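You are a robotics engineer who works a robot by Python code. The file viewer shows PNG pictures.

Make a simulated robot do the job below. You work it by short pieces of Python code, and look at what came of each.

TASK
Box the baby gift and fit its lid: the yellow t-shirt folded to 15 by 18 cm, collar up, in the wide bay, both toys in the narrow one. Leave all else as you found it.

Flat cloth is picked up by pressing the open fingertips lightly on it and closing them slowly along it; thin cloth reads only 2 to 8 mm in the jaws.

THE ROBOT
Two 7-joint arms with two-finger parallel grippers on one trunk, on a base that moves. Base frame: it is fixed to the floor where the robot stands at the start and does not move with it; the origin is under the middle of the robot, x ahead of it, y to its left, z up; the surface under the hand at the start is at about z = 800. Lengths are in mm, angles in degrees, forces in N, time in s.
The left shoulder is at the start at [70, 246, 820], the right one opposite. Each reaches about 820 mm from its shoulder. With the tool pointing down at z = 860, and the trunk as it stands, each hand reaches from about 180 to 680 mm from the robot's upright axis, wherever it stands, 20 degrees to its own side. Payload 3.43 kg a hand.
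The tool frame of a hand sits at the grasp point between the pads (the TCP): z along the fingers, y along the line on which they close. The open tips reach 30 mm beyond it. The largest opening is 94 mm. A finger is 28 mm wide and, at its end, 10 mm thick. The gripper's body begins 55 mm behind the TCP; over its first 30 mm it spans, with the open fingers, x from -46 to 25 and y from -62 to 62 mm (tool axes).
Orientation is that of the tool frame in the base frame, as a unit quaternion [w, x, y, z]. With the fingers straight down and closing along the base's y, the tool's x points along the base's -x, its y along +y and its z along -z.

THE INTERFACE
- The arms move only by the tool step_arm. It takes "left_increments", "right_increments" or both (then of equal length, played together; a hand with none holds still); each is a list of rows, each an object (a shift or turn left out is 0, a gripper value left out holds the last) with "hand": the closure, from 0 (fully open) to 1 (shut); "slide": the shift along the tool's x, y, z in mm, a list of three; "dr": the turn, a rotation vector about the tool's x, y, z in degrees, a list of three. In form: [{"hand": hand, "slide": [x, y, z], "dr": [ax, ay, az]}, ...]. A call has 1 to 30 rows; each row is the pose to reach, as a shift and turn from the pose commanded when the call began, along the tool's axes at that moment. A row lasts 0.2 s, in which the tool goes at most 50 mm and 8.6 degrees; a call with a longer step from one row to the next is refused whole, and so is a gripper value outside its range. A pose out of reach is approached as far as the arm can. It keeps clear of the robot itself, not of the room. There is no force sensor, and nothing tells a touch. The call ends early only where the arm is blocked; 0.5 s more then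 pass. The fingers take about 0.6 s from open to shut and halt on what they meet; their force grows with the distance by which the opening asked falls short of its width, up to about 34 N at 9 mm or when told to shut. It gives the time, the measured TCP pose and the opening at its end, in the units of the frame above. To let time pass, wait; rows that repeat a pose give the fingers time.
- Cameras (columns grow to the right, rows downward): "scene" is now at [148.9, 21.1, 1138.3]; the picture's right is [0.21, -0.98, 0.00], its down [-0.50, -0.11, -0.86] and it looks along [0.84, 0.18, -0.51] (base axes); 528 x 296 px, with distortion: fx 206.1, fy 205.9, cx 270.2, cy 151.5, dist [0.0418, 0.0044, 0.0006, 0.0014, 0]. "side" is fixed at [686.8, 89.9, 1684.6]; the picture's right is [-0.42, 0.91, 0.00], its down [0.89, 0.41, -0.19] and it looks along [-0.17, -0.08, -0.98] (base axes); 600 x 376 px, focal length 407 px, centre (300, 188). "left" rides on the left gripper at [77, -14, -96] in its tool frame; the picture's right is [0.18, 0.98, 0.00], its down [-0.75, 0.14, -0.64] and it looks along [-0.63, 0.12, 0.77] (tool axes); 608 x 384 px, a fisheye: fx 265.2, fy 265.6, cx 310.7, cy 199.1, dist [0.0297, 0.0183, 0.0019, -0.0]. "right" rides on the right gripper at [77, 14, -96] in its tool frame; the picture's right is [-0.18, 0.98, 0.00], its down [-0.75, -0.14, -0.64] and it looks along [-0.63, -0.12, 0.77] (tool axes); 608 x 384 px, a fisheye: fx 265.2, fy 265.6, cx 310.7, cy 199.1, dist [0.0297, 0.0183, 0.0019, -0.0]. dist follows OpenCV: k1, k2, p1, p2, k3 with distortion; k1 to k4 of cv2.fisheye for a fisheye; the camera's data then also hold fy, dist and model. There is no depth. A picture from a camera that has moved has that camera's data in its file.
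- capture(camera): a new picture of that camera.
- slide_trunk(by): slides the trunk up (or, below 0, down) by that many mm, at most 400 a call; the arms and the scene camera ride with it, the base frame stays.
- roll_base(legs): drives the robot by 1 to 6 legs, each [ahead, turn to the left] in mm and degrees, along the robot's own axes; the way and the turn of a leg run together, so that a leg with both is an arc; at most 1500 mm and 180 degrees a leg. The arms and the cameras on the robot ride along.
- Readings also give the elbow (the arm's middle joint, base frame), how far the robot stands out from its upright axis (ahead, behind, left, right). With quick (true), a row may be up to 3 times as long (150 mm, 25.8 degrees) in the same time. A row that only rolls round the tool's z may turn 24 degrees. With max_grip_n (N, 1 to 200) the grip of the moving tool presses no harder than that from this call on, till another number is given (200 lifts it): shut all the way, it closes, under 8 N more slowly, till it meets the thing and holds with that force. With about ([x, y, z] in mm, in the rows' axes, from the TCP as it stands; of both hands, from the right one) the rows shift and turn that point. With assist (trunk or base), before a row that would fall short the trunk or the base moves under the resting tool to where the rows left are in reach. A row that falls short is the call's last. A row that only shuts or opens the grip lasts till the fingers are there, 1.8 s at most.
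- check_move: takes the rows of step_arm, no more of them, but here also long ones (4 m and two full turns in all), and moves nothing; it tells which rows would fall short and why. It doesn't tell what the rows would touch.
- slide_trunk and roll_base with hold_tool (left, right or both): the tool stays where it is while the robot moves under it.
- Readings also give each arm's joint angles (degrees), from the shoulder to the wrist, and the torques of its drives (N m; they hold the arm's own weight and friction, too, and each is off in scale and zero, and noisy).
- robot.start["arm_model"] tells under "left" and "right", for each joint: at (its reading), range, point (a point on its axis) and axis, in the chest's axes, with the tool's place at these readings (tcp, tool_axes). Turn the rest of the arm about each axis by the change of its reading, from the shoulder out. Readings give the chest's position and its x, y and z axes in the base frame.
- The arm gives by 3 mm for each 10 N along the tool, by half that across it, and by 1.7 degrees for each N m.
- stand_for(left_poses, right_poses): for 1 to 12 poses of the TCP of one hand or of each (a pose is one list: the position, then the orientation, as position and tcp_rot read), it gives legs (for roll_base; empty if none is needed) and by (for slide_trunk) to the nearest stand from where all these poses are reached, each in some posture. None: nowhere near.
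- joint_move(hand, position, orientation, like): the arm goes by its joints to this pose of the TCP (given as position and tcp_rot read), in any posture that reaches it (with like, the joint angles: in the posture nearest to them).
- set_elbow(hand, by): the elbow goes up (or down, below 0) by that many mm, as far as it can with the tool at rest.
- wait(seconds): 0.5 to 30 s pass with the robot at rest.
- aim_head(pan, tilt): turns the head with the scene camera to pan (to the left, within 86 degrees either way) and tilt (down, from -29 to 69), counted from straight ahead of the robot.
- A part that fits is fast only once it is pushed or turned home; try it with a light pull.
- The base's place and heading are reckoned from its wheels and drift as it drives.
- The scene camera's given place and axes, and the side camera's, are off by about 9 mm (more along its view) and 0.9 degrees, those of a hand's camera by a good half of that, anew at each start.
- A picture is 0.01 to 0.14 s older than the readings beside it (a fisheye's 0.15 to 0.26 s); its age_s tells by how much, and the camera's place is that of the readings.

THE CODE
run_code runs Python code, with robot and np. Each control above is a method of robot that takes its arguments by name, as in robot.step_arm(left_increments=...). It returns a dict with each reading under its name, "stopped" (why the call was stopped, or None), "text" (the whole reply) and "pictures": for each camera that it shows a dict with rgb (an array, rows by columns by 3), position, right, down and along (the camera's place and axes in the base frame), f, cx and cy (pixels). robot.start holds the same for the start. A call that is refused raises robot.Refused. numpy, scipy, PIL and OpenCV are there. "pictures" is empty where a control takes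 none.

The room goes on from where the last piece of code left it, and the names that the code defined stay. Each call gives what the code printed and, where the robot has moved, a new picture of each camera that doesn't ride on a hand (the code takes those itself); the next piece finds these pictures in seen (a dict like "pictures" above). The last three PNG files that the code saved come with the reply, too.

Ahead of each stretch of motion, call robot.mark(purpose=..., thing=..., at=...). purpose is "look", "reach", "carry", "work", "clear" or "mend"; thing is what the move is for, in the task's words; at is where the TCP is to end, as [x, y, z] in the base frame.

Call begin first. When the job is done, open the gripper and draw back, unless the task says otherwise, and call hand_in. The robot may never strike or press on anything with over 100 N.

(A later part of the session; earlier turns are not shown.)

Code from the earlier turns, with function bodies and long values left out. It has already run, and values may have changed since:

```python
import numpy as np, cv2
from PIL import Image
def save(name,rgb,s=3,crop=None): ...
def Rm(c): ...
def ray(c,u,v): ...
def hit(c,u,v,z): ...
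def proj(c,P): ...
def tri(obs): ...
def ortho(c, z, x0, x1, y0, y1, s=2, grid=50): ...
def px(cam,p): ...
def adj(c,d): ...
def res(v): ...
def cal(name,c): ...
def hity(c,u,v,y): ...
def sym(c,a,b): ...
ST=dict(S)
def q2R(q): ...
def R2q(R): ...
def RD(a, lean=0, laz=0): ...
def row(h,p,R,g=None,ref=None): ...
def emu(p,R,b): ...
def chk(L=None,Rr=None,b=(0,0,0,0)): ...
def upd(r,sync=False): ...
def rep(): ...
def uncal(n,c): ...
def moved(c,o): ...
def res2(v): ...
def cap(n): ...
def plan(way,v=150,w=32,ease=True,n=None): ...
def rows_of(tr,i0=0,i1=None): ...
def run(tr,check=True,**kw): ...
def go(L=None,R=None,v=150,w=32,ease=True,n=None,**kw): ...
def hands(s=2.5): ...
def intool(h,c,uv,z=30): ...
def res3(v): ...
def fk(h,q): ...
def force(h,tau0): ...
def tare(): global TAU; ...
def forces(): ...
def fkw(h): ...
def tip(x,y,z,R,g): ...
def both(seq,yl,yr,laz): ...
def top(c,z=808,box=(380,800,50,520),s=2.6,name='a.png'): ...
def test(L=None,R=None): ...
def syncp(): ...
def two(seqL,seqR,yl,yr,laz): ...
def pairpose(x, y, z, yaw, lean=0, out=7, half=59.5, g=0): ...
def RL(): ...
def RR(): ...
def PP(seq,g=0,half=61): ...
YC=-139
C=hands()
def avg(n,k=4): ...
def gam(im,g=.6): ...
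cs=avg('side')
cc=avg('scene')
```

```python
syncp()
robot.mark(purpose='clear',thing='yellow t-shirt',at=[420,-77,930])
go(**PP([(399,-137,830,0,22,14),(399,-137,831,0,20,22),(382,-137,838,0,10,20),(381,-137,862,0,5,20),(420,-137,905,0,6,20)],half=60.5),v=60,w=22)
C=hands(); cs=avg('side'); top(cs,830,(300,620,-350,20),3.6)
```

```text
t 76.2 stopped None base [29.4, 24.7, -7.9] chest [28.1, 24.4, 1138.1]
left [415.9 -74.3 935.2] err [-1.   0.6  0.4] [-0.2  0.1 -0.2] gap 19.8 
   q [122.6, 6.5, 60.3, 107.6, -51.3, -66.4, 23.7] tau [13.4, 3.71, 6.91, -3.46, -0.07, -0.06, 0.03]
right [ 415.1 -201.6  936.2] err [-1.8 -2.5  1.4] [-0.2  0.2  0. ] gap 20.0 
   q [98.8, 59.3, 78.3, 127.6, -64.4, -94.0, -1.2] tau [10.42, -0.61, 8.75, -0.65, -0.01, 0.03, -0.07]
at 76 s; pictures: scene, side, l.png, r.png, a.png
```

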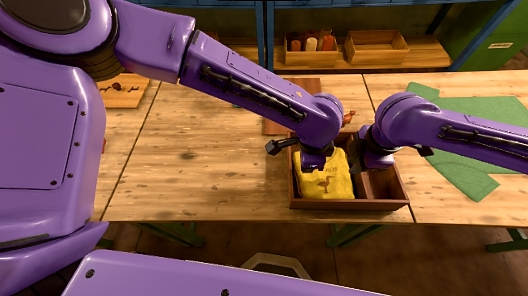

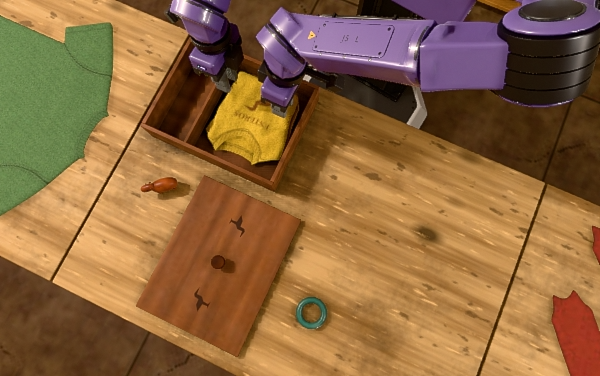

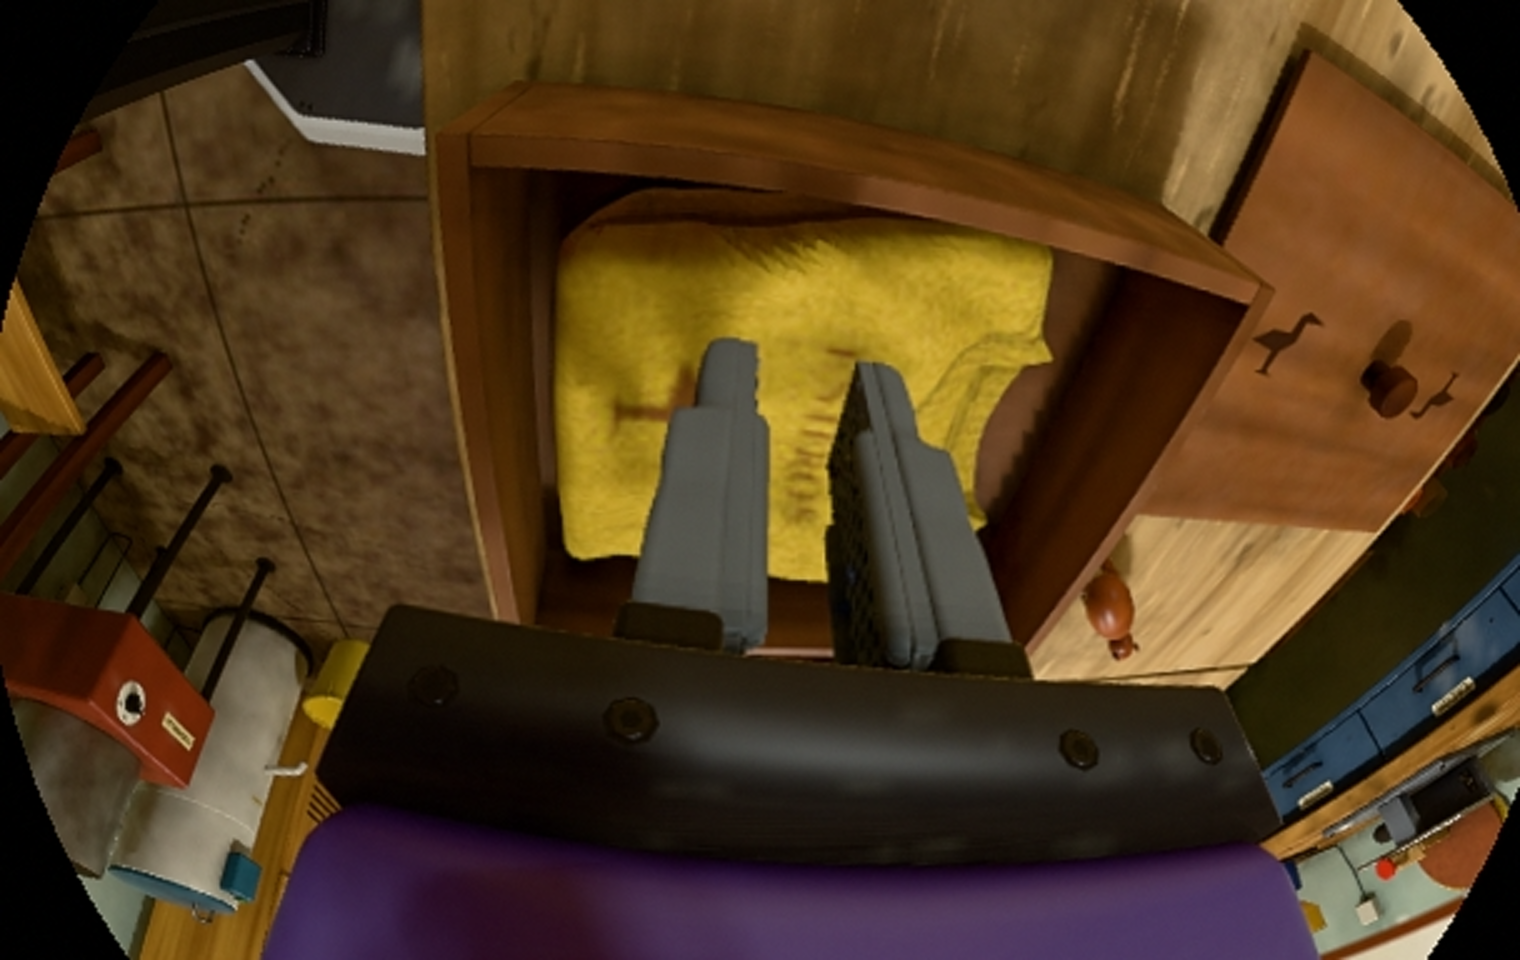

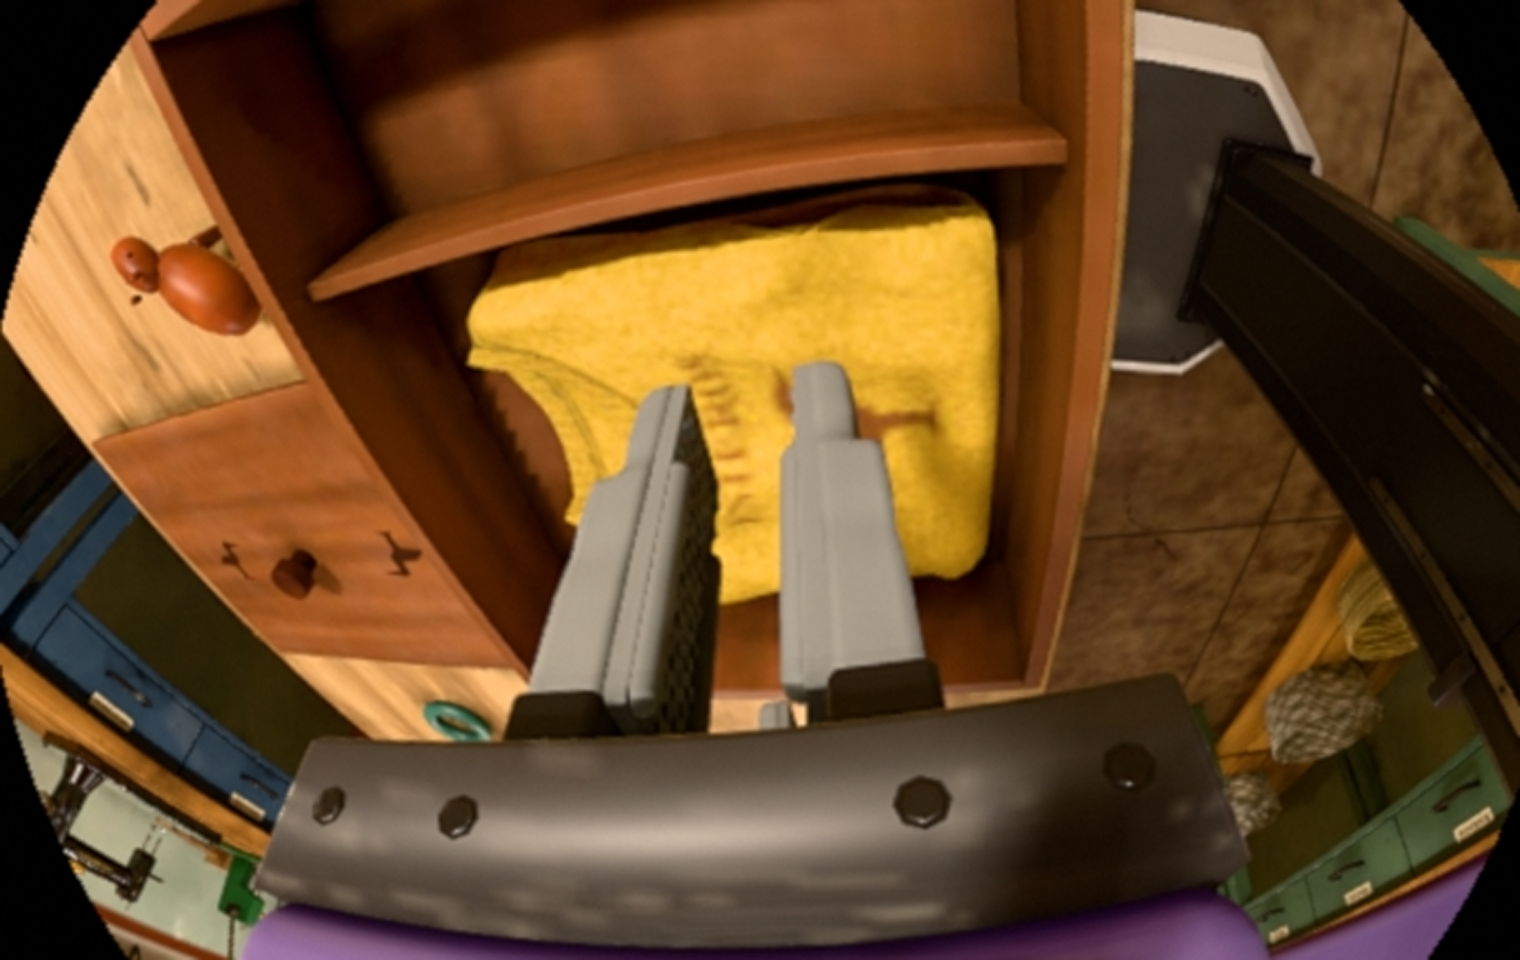

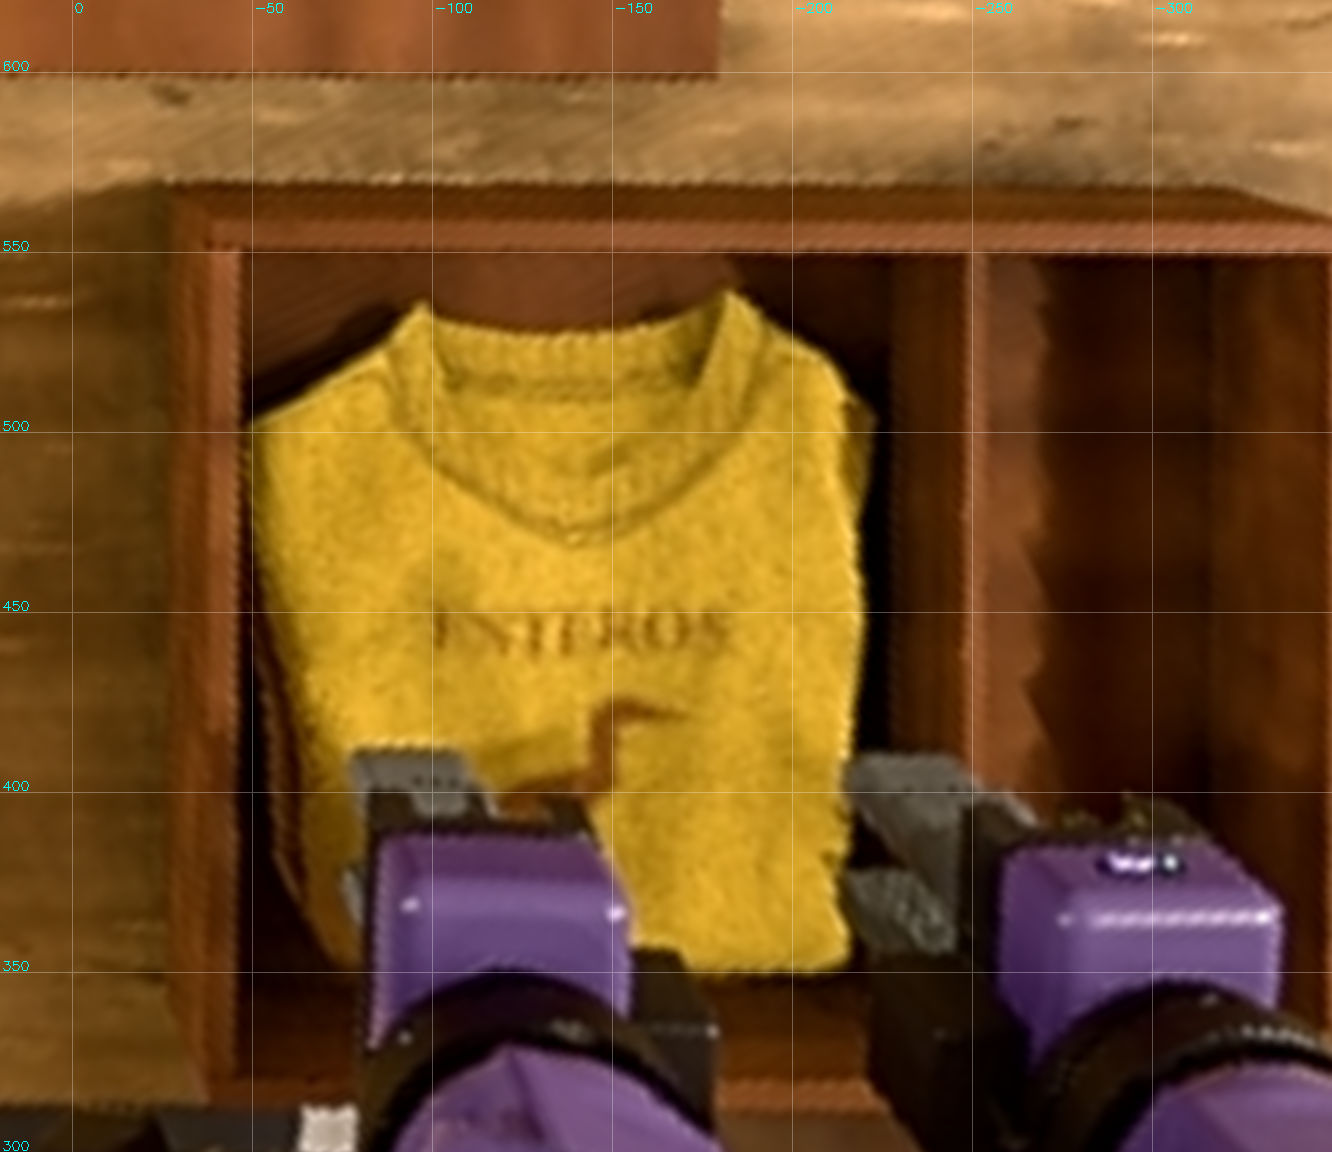

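```python
cl=avg('left'); cr=avg('right'); cc=avg('scene')
print('colL',tri([(cl,*px('left',(1053,360))),(cr,*px('right',(565,519)))]))
print('colR',tri([(cl,*px('left',(987,523))),(cr,*px('right',(467,364)))]))
print('foot',tri([(cl,*px('left',(617,412))),(cr,*px('right',(932,418)))]))
print('E',tri([(cl,*px('left',(843,353))),(cr,*px('right',(742,520)))]))
print('S',tri([(cl,*px('left',(803,510))),(cr,*px('right',(697,366)))]))
for n,c in(('a',cl),('b',cr)):
    c2=dict(c); c2['rgb']=gam(c['rgb'],.55); Image.fromarray(ortho(c2,825,320,580,-270,-10,4.5)).save(n+'.png')
save('c.png',gam(cc['rgb']),14,(285,125,385,210))
```

```text
colL (array([537.3, -97. , 823.6]), [0.9, 0.9])
colR (array([ 543. , -184. ,  826.4]), [0.9, 0.9])
foot (array([ 375.6, -139.2,  827.9]), [1.3, 1.3])
E (array([ 451. , -101.3,  834.7]), [0.4, 0.4])
S (array([ 451.1, -174.2,  835.8]), [1.5, 1.5])
at 76 s; pictures: a.png, b.png, c.png
```

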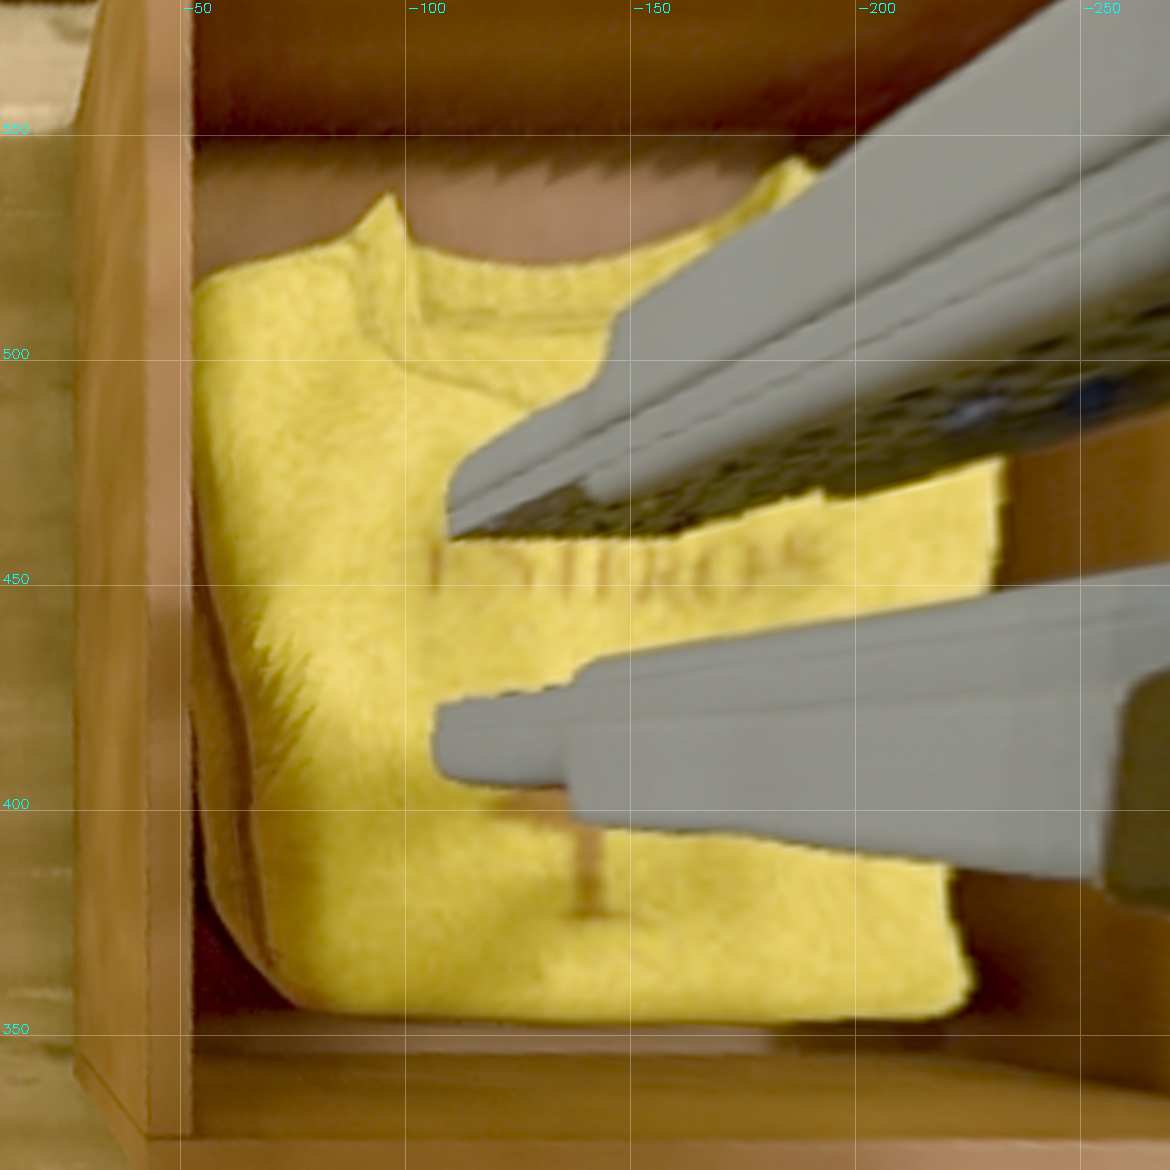

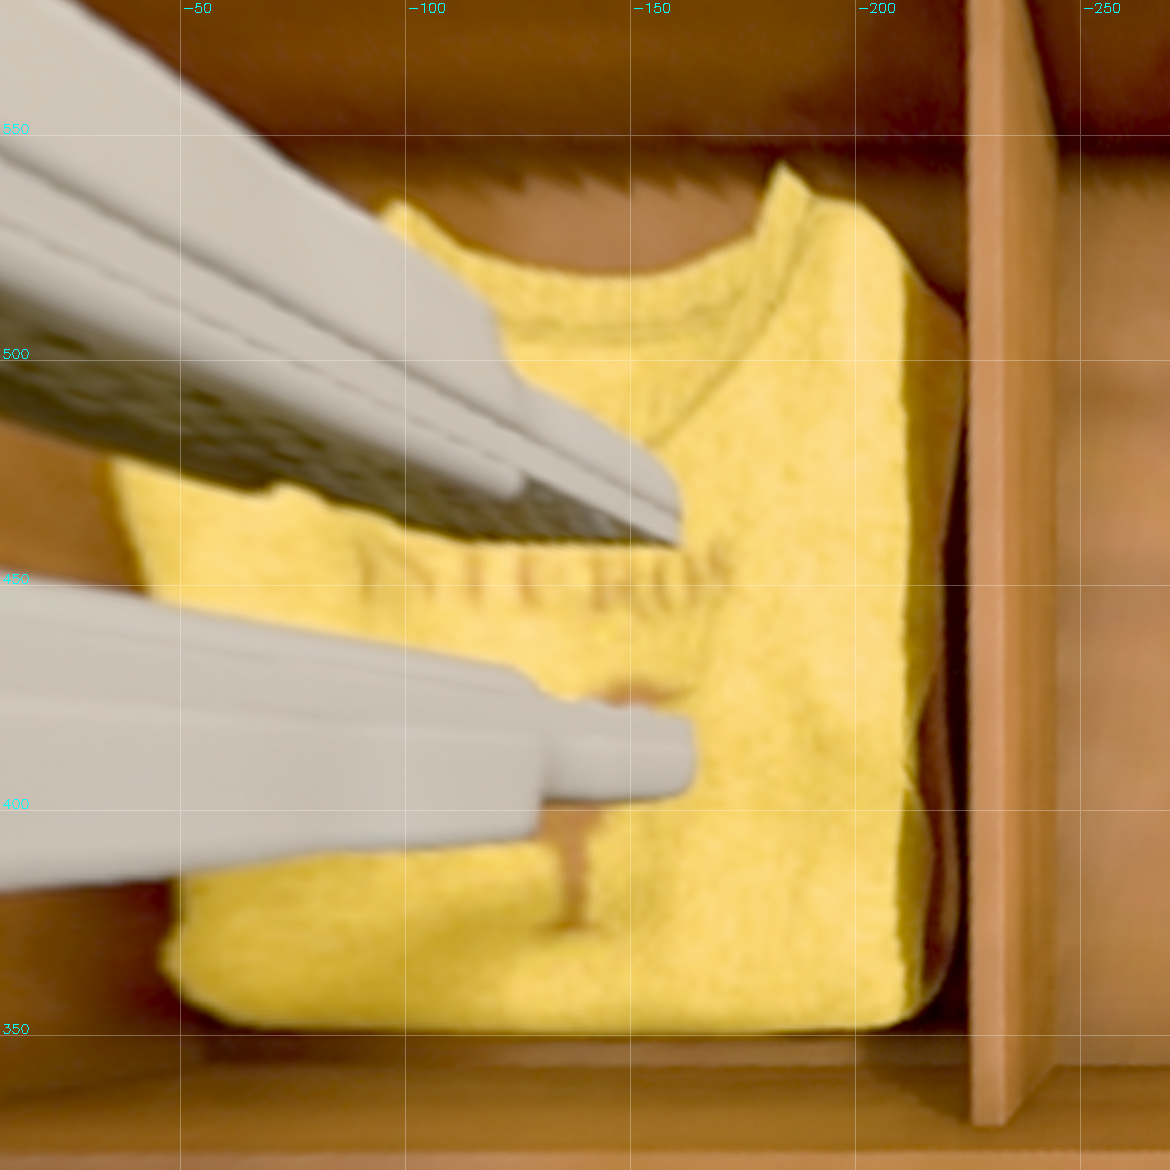

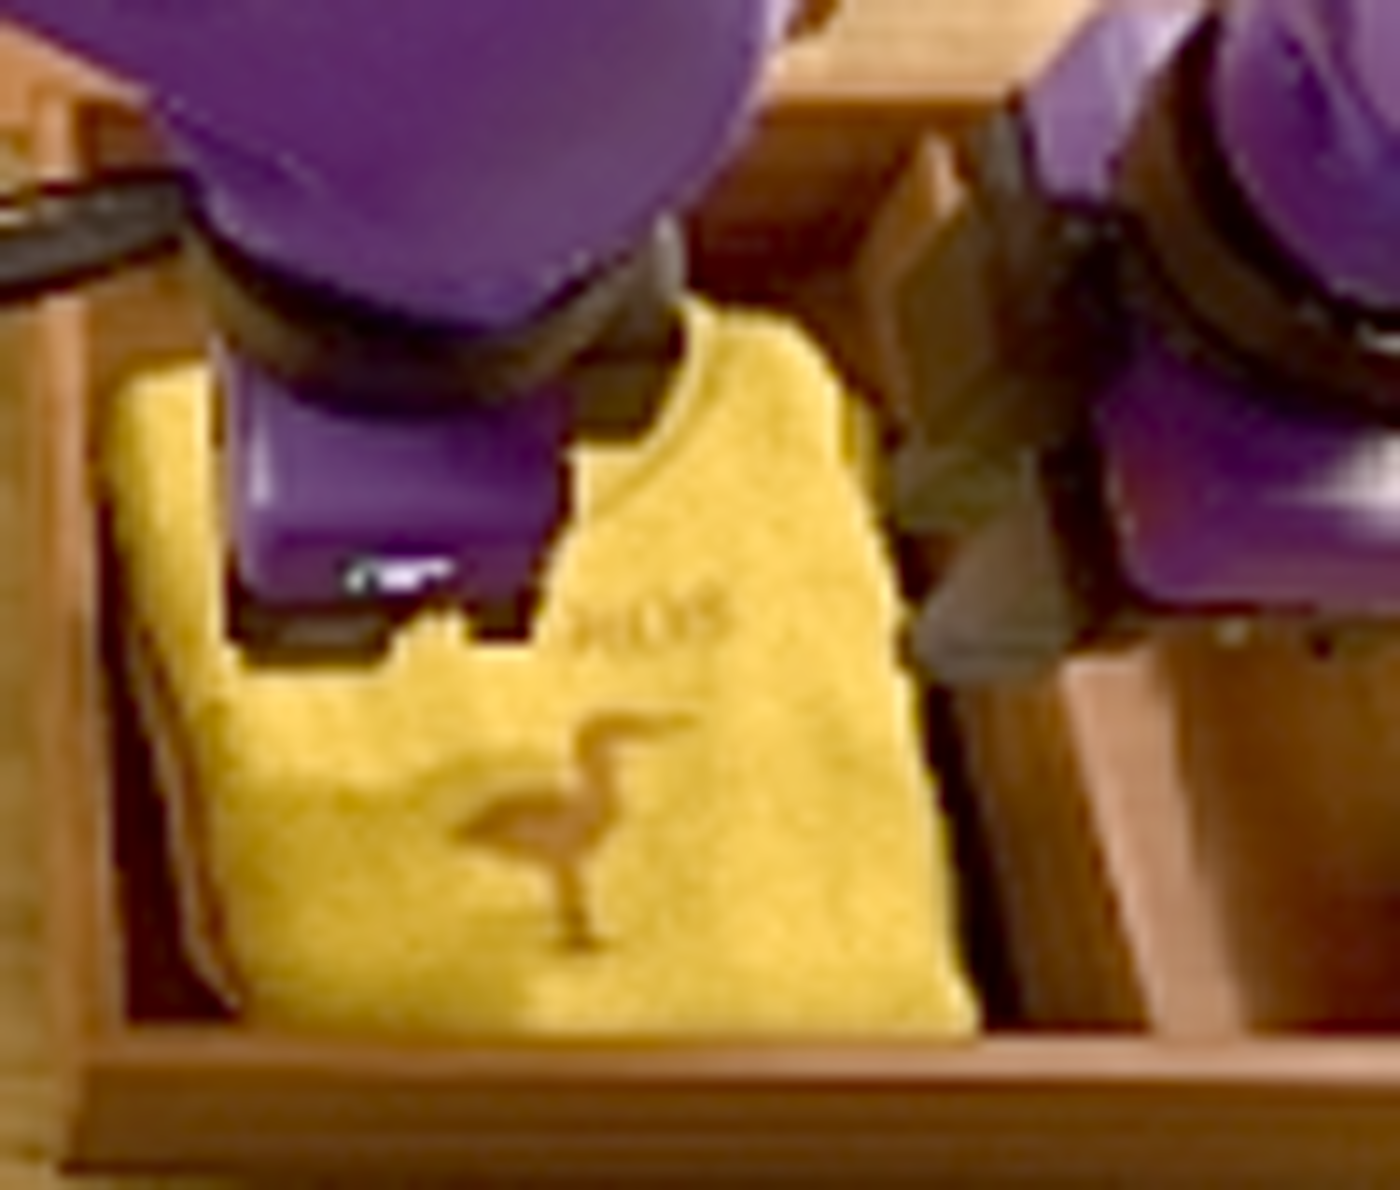

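```python
syncp()
G=60
def padL(x,ypad,z,a=180): return tip(x,ypad+G/2,z,RD(a),G)
# animal axis from the side picture
ah=np.array([675,-275.]); ab=np.array([651,-248.])
Lw=[tip(408,-35,905,RD(140),45),padL(398,-43,884)]
Rw=[tip(500,-235,915,RD(250),45),tip(630,-250,905,RD(225),62)]
test(L=Lw+[padL(398,-43,811),padL(398,-75,811),padL(495,-43,811),padL(495,-75,811)],R=Rw+[Rw[-1]]*4)
robot.mark(purpose='mend',thing='yellow t-shirt, pat the spread side fold in',at=[398,-13,841])
go(L=Lw,R=Rw,v=130,w=36)
C=hands(); cs=avg('side'); top(cs,825,(300,720,-380,20),3)
```

```text
every row is in reach
t 79.9 stopped None base [29.4, 24.7, -7.9] chest [28.5, 23.6, 1139.2]
left [399.8 -15.1 915.8] err [ 1.8 -2.1  1.8] [ 0.  -0.1 -0.2] gap 59.5 
   q [139.3, -0.1, 43.0, 115.7, -30.8, -47.0, 90.4] tau [11.54, 3.91, 4.11, -4.32, 0.02, -0.04, 0.04]
right [ 635.3 -249.8  932.9] err [ 5.3  0.2 -2.1] [-0.   0.1  0.1] gap 61.9 
   q [95.9, 26.0, 76.1, 60.6, -49.0, -99.8, 11.3] tau [15.94, -0.18, 7.98, -2.36, 0.03, -0.25, -0.04]
at 80 s; pictures: scene, side, l.png, r.png, a.png
```

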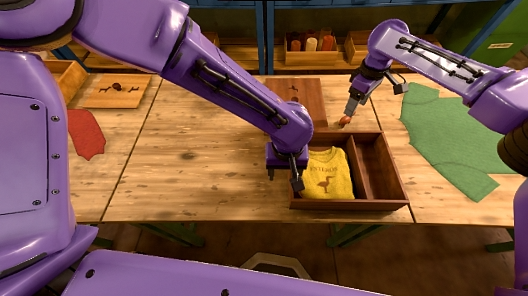

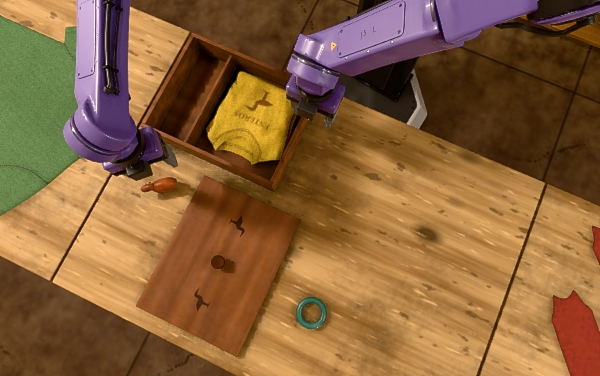

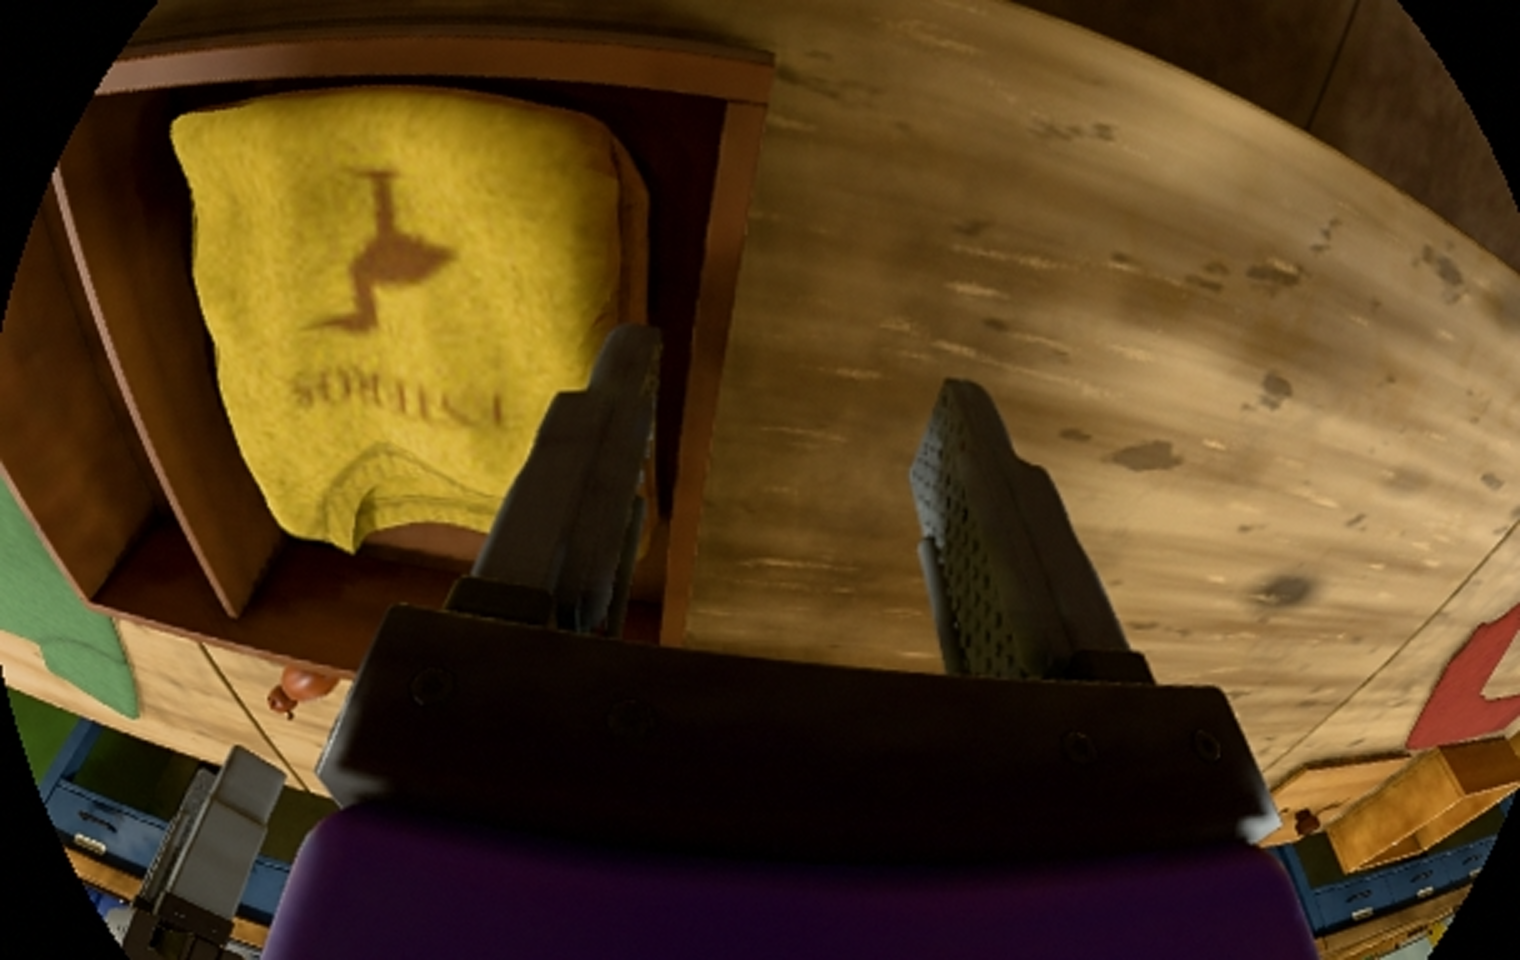

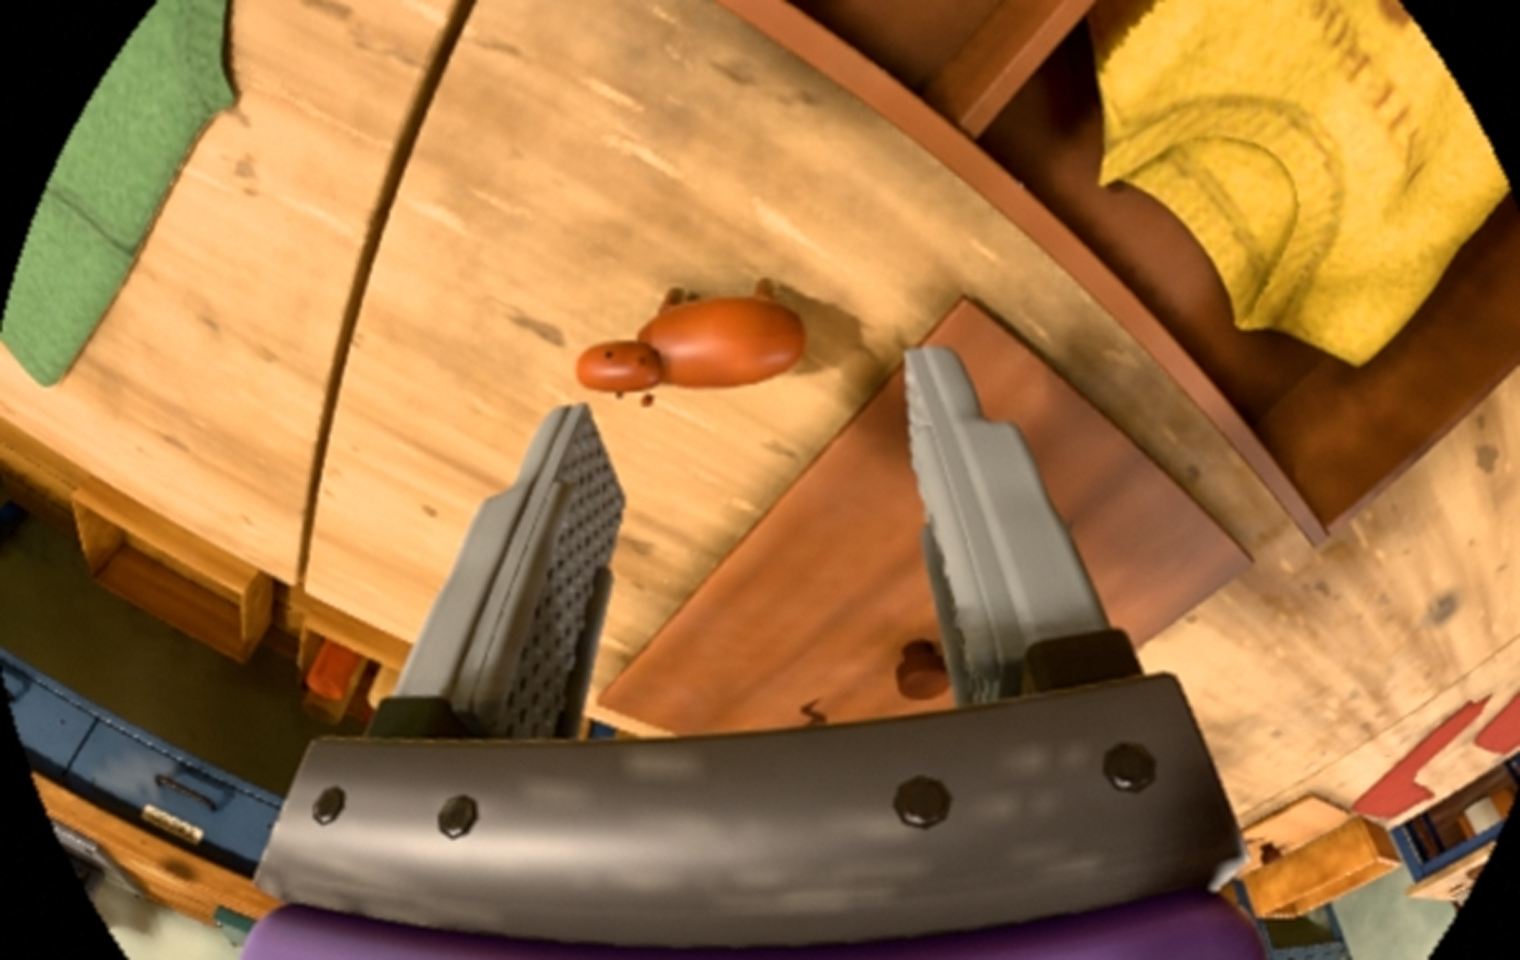

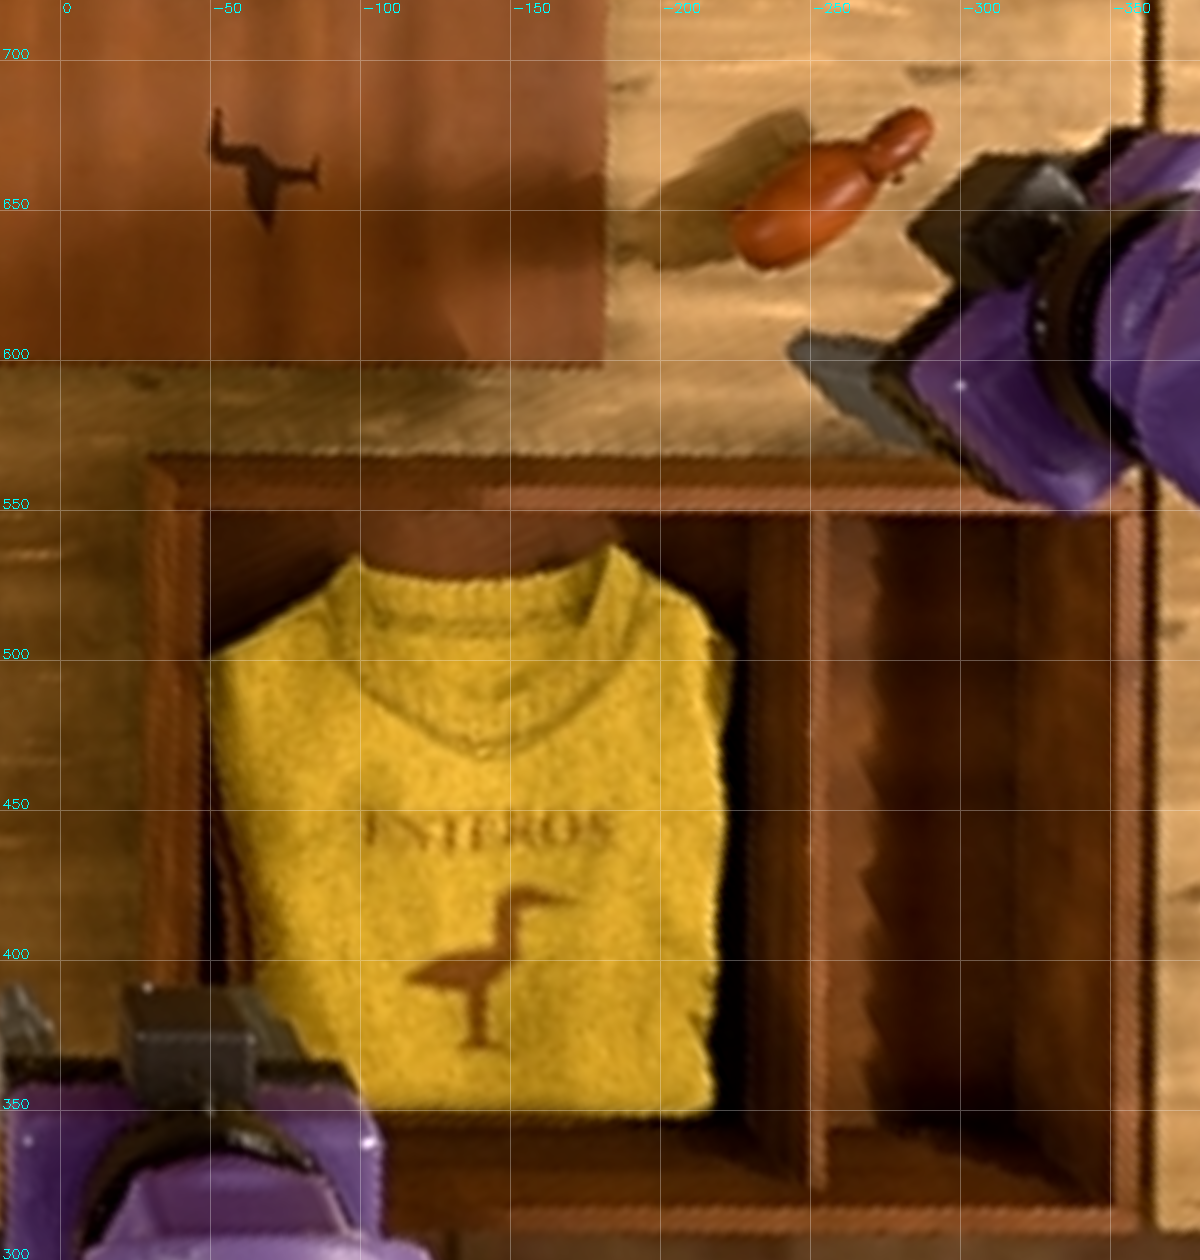

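```python
cl=avg('left')
for p in [(727,100),(700,290),(680,440),(663,620)]: print('inner',hit(cl,*px('left',p),872).round(1))
for p in [(767,104),(733,300),(683,620)]: print('outer',hit(cl,*px('left',p),872).round(1))
for p in [(650,200),(648,310),(645,520)]: print('lower edge',hit(cl,*px('left',p),818).round(1))
print('pad corner',hit(cl,*px('left',(662,327)),ST['left_position'][2]-30).round(1))
c2=dict(cl); c2['rgb']=gam(cl['rgb'],.5); Image.fromarray(ortho(c2,818,320,580,-270,0,4.5)).save('a.png')
```

```text
inner [340.6 -38.9 872. ]
inner [382.3 -38.6 872. ]
inner [423.4 -39.  872. ]
inner [495.5 -38.7 872. ]
outer [340.1 -31.  872. ]
outer [383.5 -31.1 872. ]
outer [494.1 -32.2 872. ]
lower edge [378.6 -59.3 818. ]
lower edge [414.  -56.7 818. ]
lower edge [502.4 -52.2 818. ]
pad corner [385.9 -44.7 885.8]
at 80 s; pictures: a.png
```

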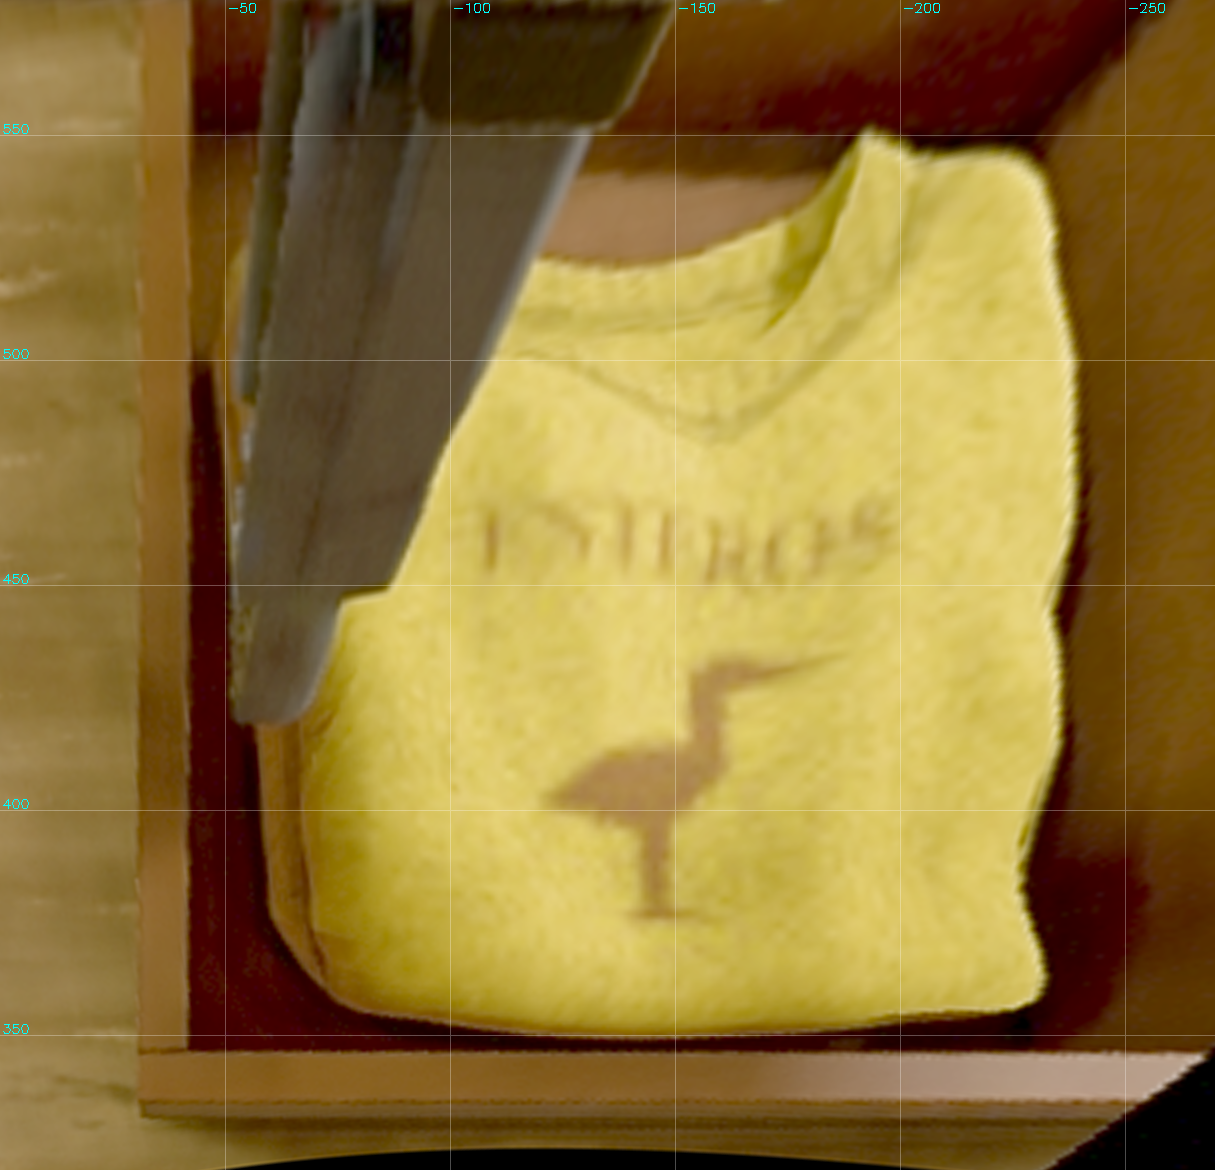

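```python
syncp(); tare()
robot.mark(purpose='mend',thing='yellow t-shirt, pat the spread side fold in',at=[406,-42,842])
go(L=[padL(404,-43,860),padL(406,-43,812)],v=70); forces()
go(L=[padL(406,-73,812)],v=35); forces()
C=hands(); cs=avg('side'); top(cs,825,(300,600,-300,20),3.6)
```

```text
t 82.0 stopped None base [29.4, 24.7, -7.9] chest [28.8, 23.1, 1137.4]
left [406.4 -12.3 838.9] err [ 0.4  0.7 -3.1] [-0.  -0.1 -0.2] gap 59.5 
   q [130.3, -7.2, 36.5, 111.7, -38.6, -36.5, 90.2] tau [12.82, 3.8, 3.52, -3.45, -0.16, 0.09, 0.1]
right [ 635.2 -249.9  933. ] err [-0.1 -0.1  0.1] [-0.   0.1  0.1] gap 61.9 
   q [96.0, 26.1, 76.2, 60.7, -48.9, -99.9, 11.3] tau [16.44, -0.23, 8.03, -1.94, 0.01, -0.1, 0.01]
F {'left': (array([-0.6, -0.2, -0.7]), -1.1), 'right': (array([-0.8, -0.4, -0.3]), -0.7)}
t 83.6 stopped None base [29.4, 24.7, -7.9] chest [28.8, 23.0, 1137.1]
left [405.8 -42.3 841.2] err [-0.2  0.7 -0.8] [-0.  -0.1 -0.2] gap 59.5 
   q [128.2, -9.7, 39.3, 106.9, -36.9, -40.2, 92.4] tau [13.13, 4.29, 4.16, -3.75, 0.03, -0.01, 0.06]
right [ 635.2 -249.9  933. ] err [-0.1 -0.1  0.1] [-0.   0.1  0.1] gap 61.9 
   q [96.0, 26.1, 76.2, 60.7, -48.8, -100.0, 11.3] tau [16.48, 0.18, 8.18, -2.06, -0.02, -0.1, -0.01]
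F {'left': (array([ 0.5, -0.6, -3.6]), -2.8), 'right': (array([-0.9, -0.1, -0.5]), -0.8)}
at 84 s; pictures: scene, side, l.png, r.png, a.png
```

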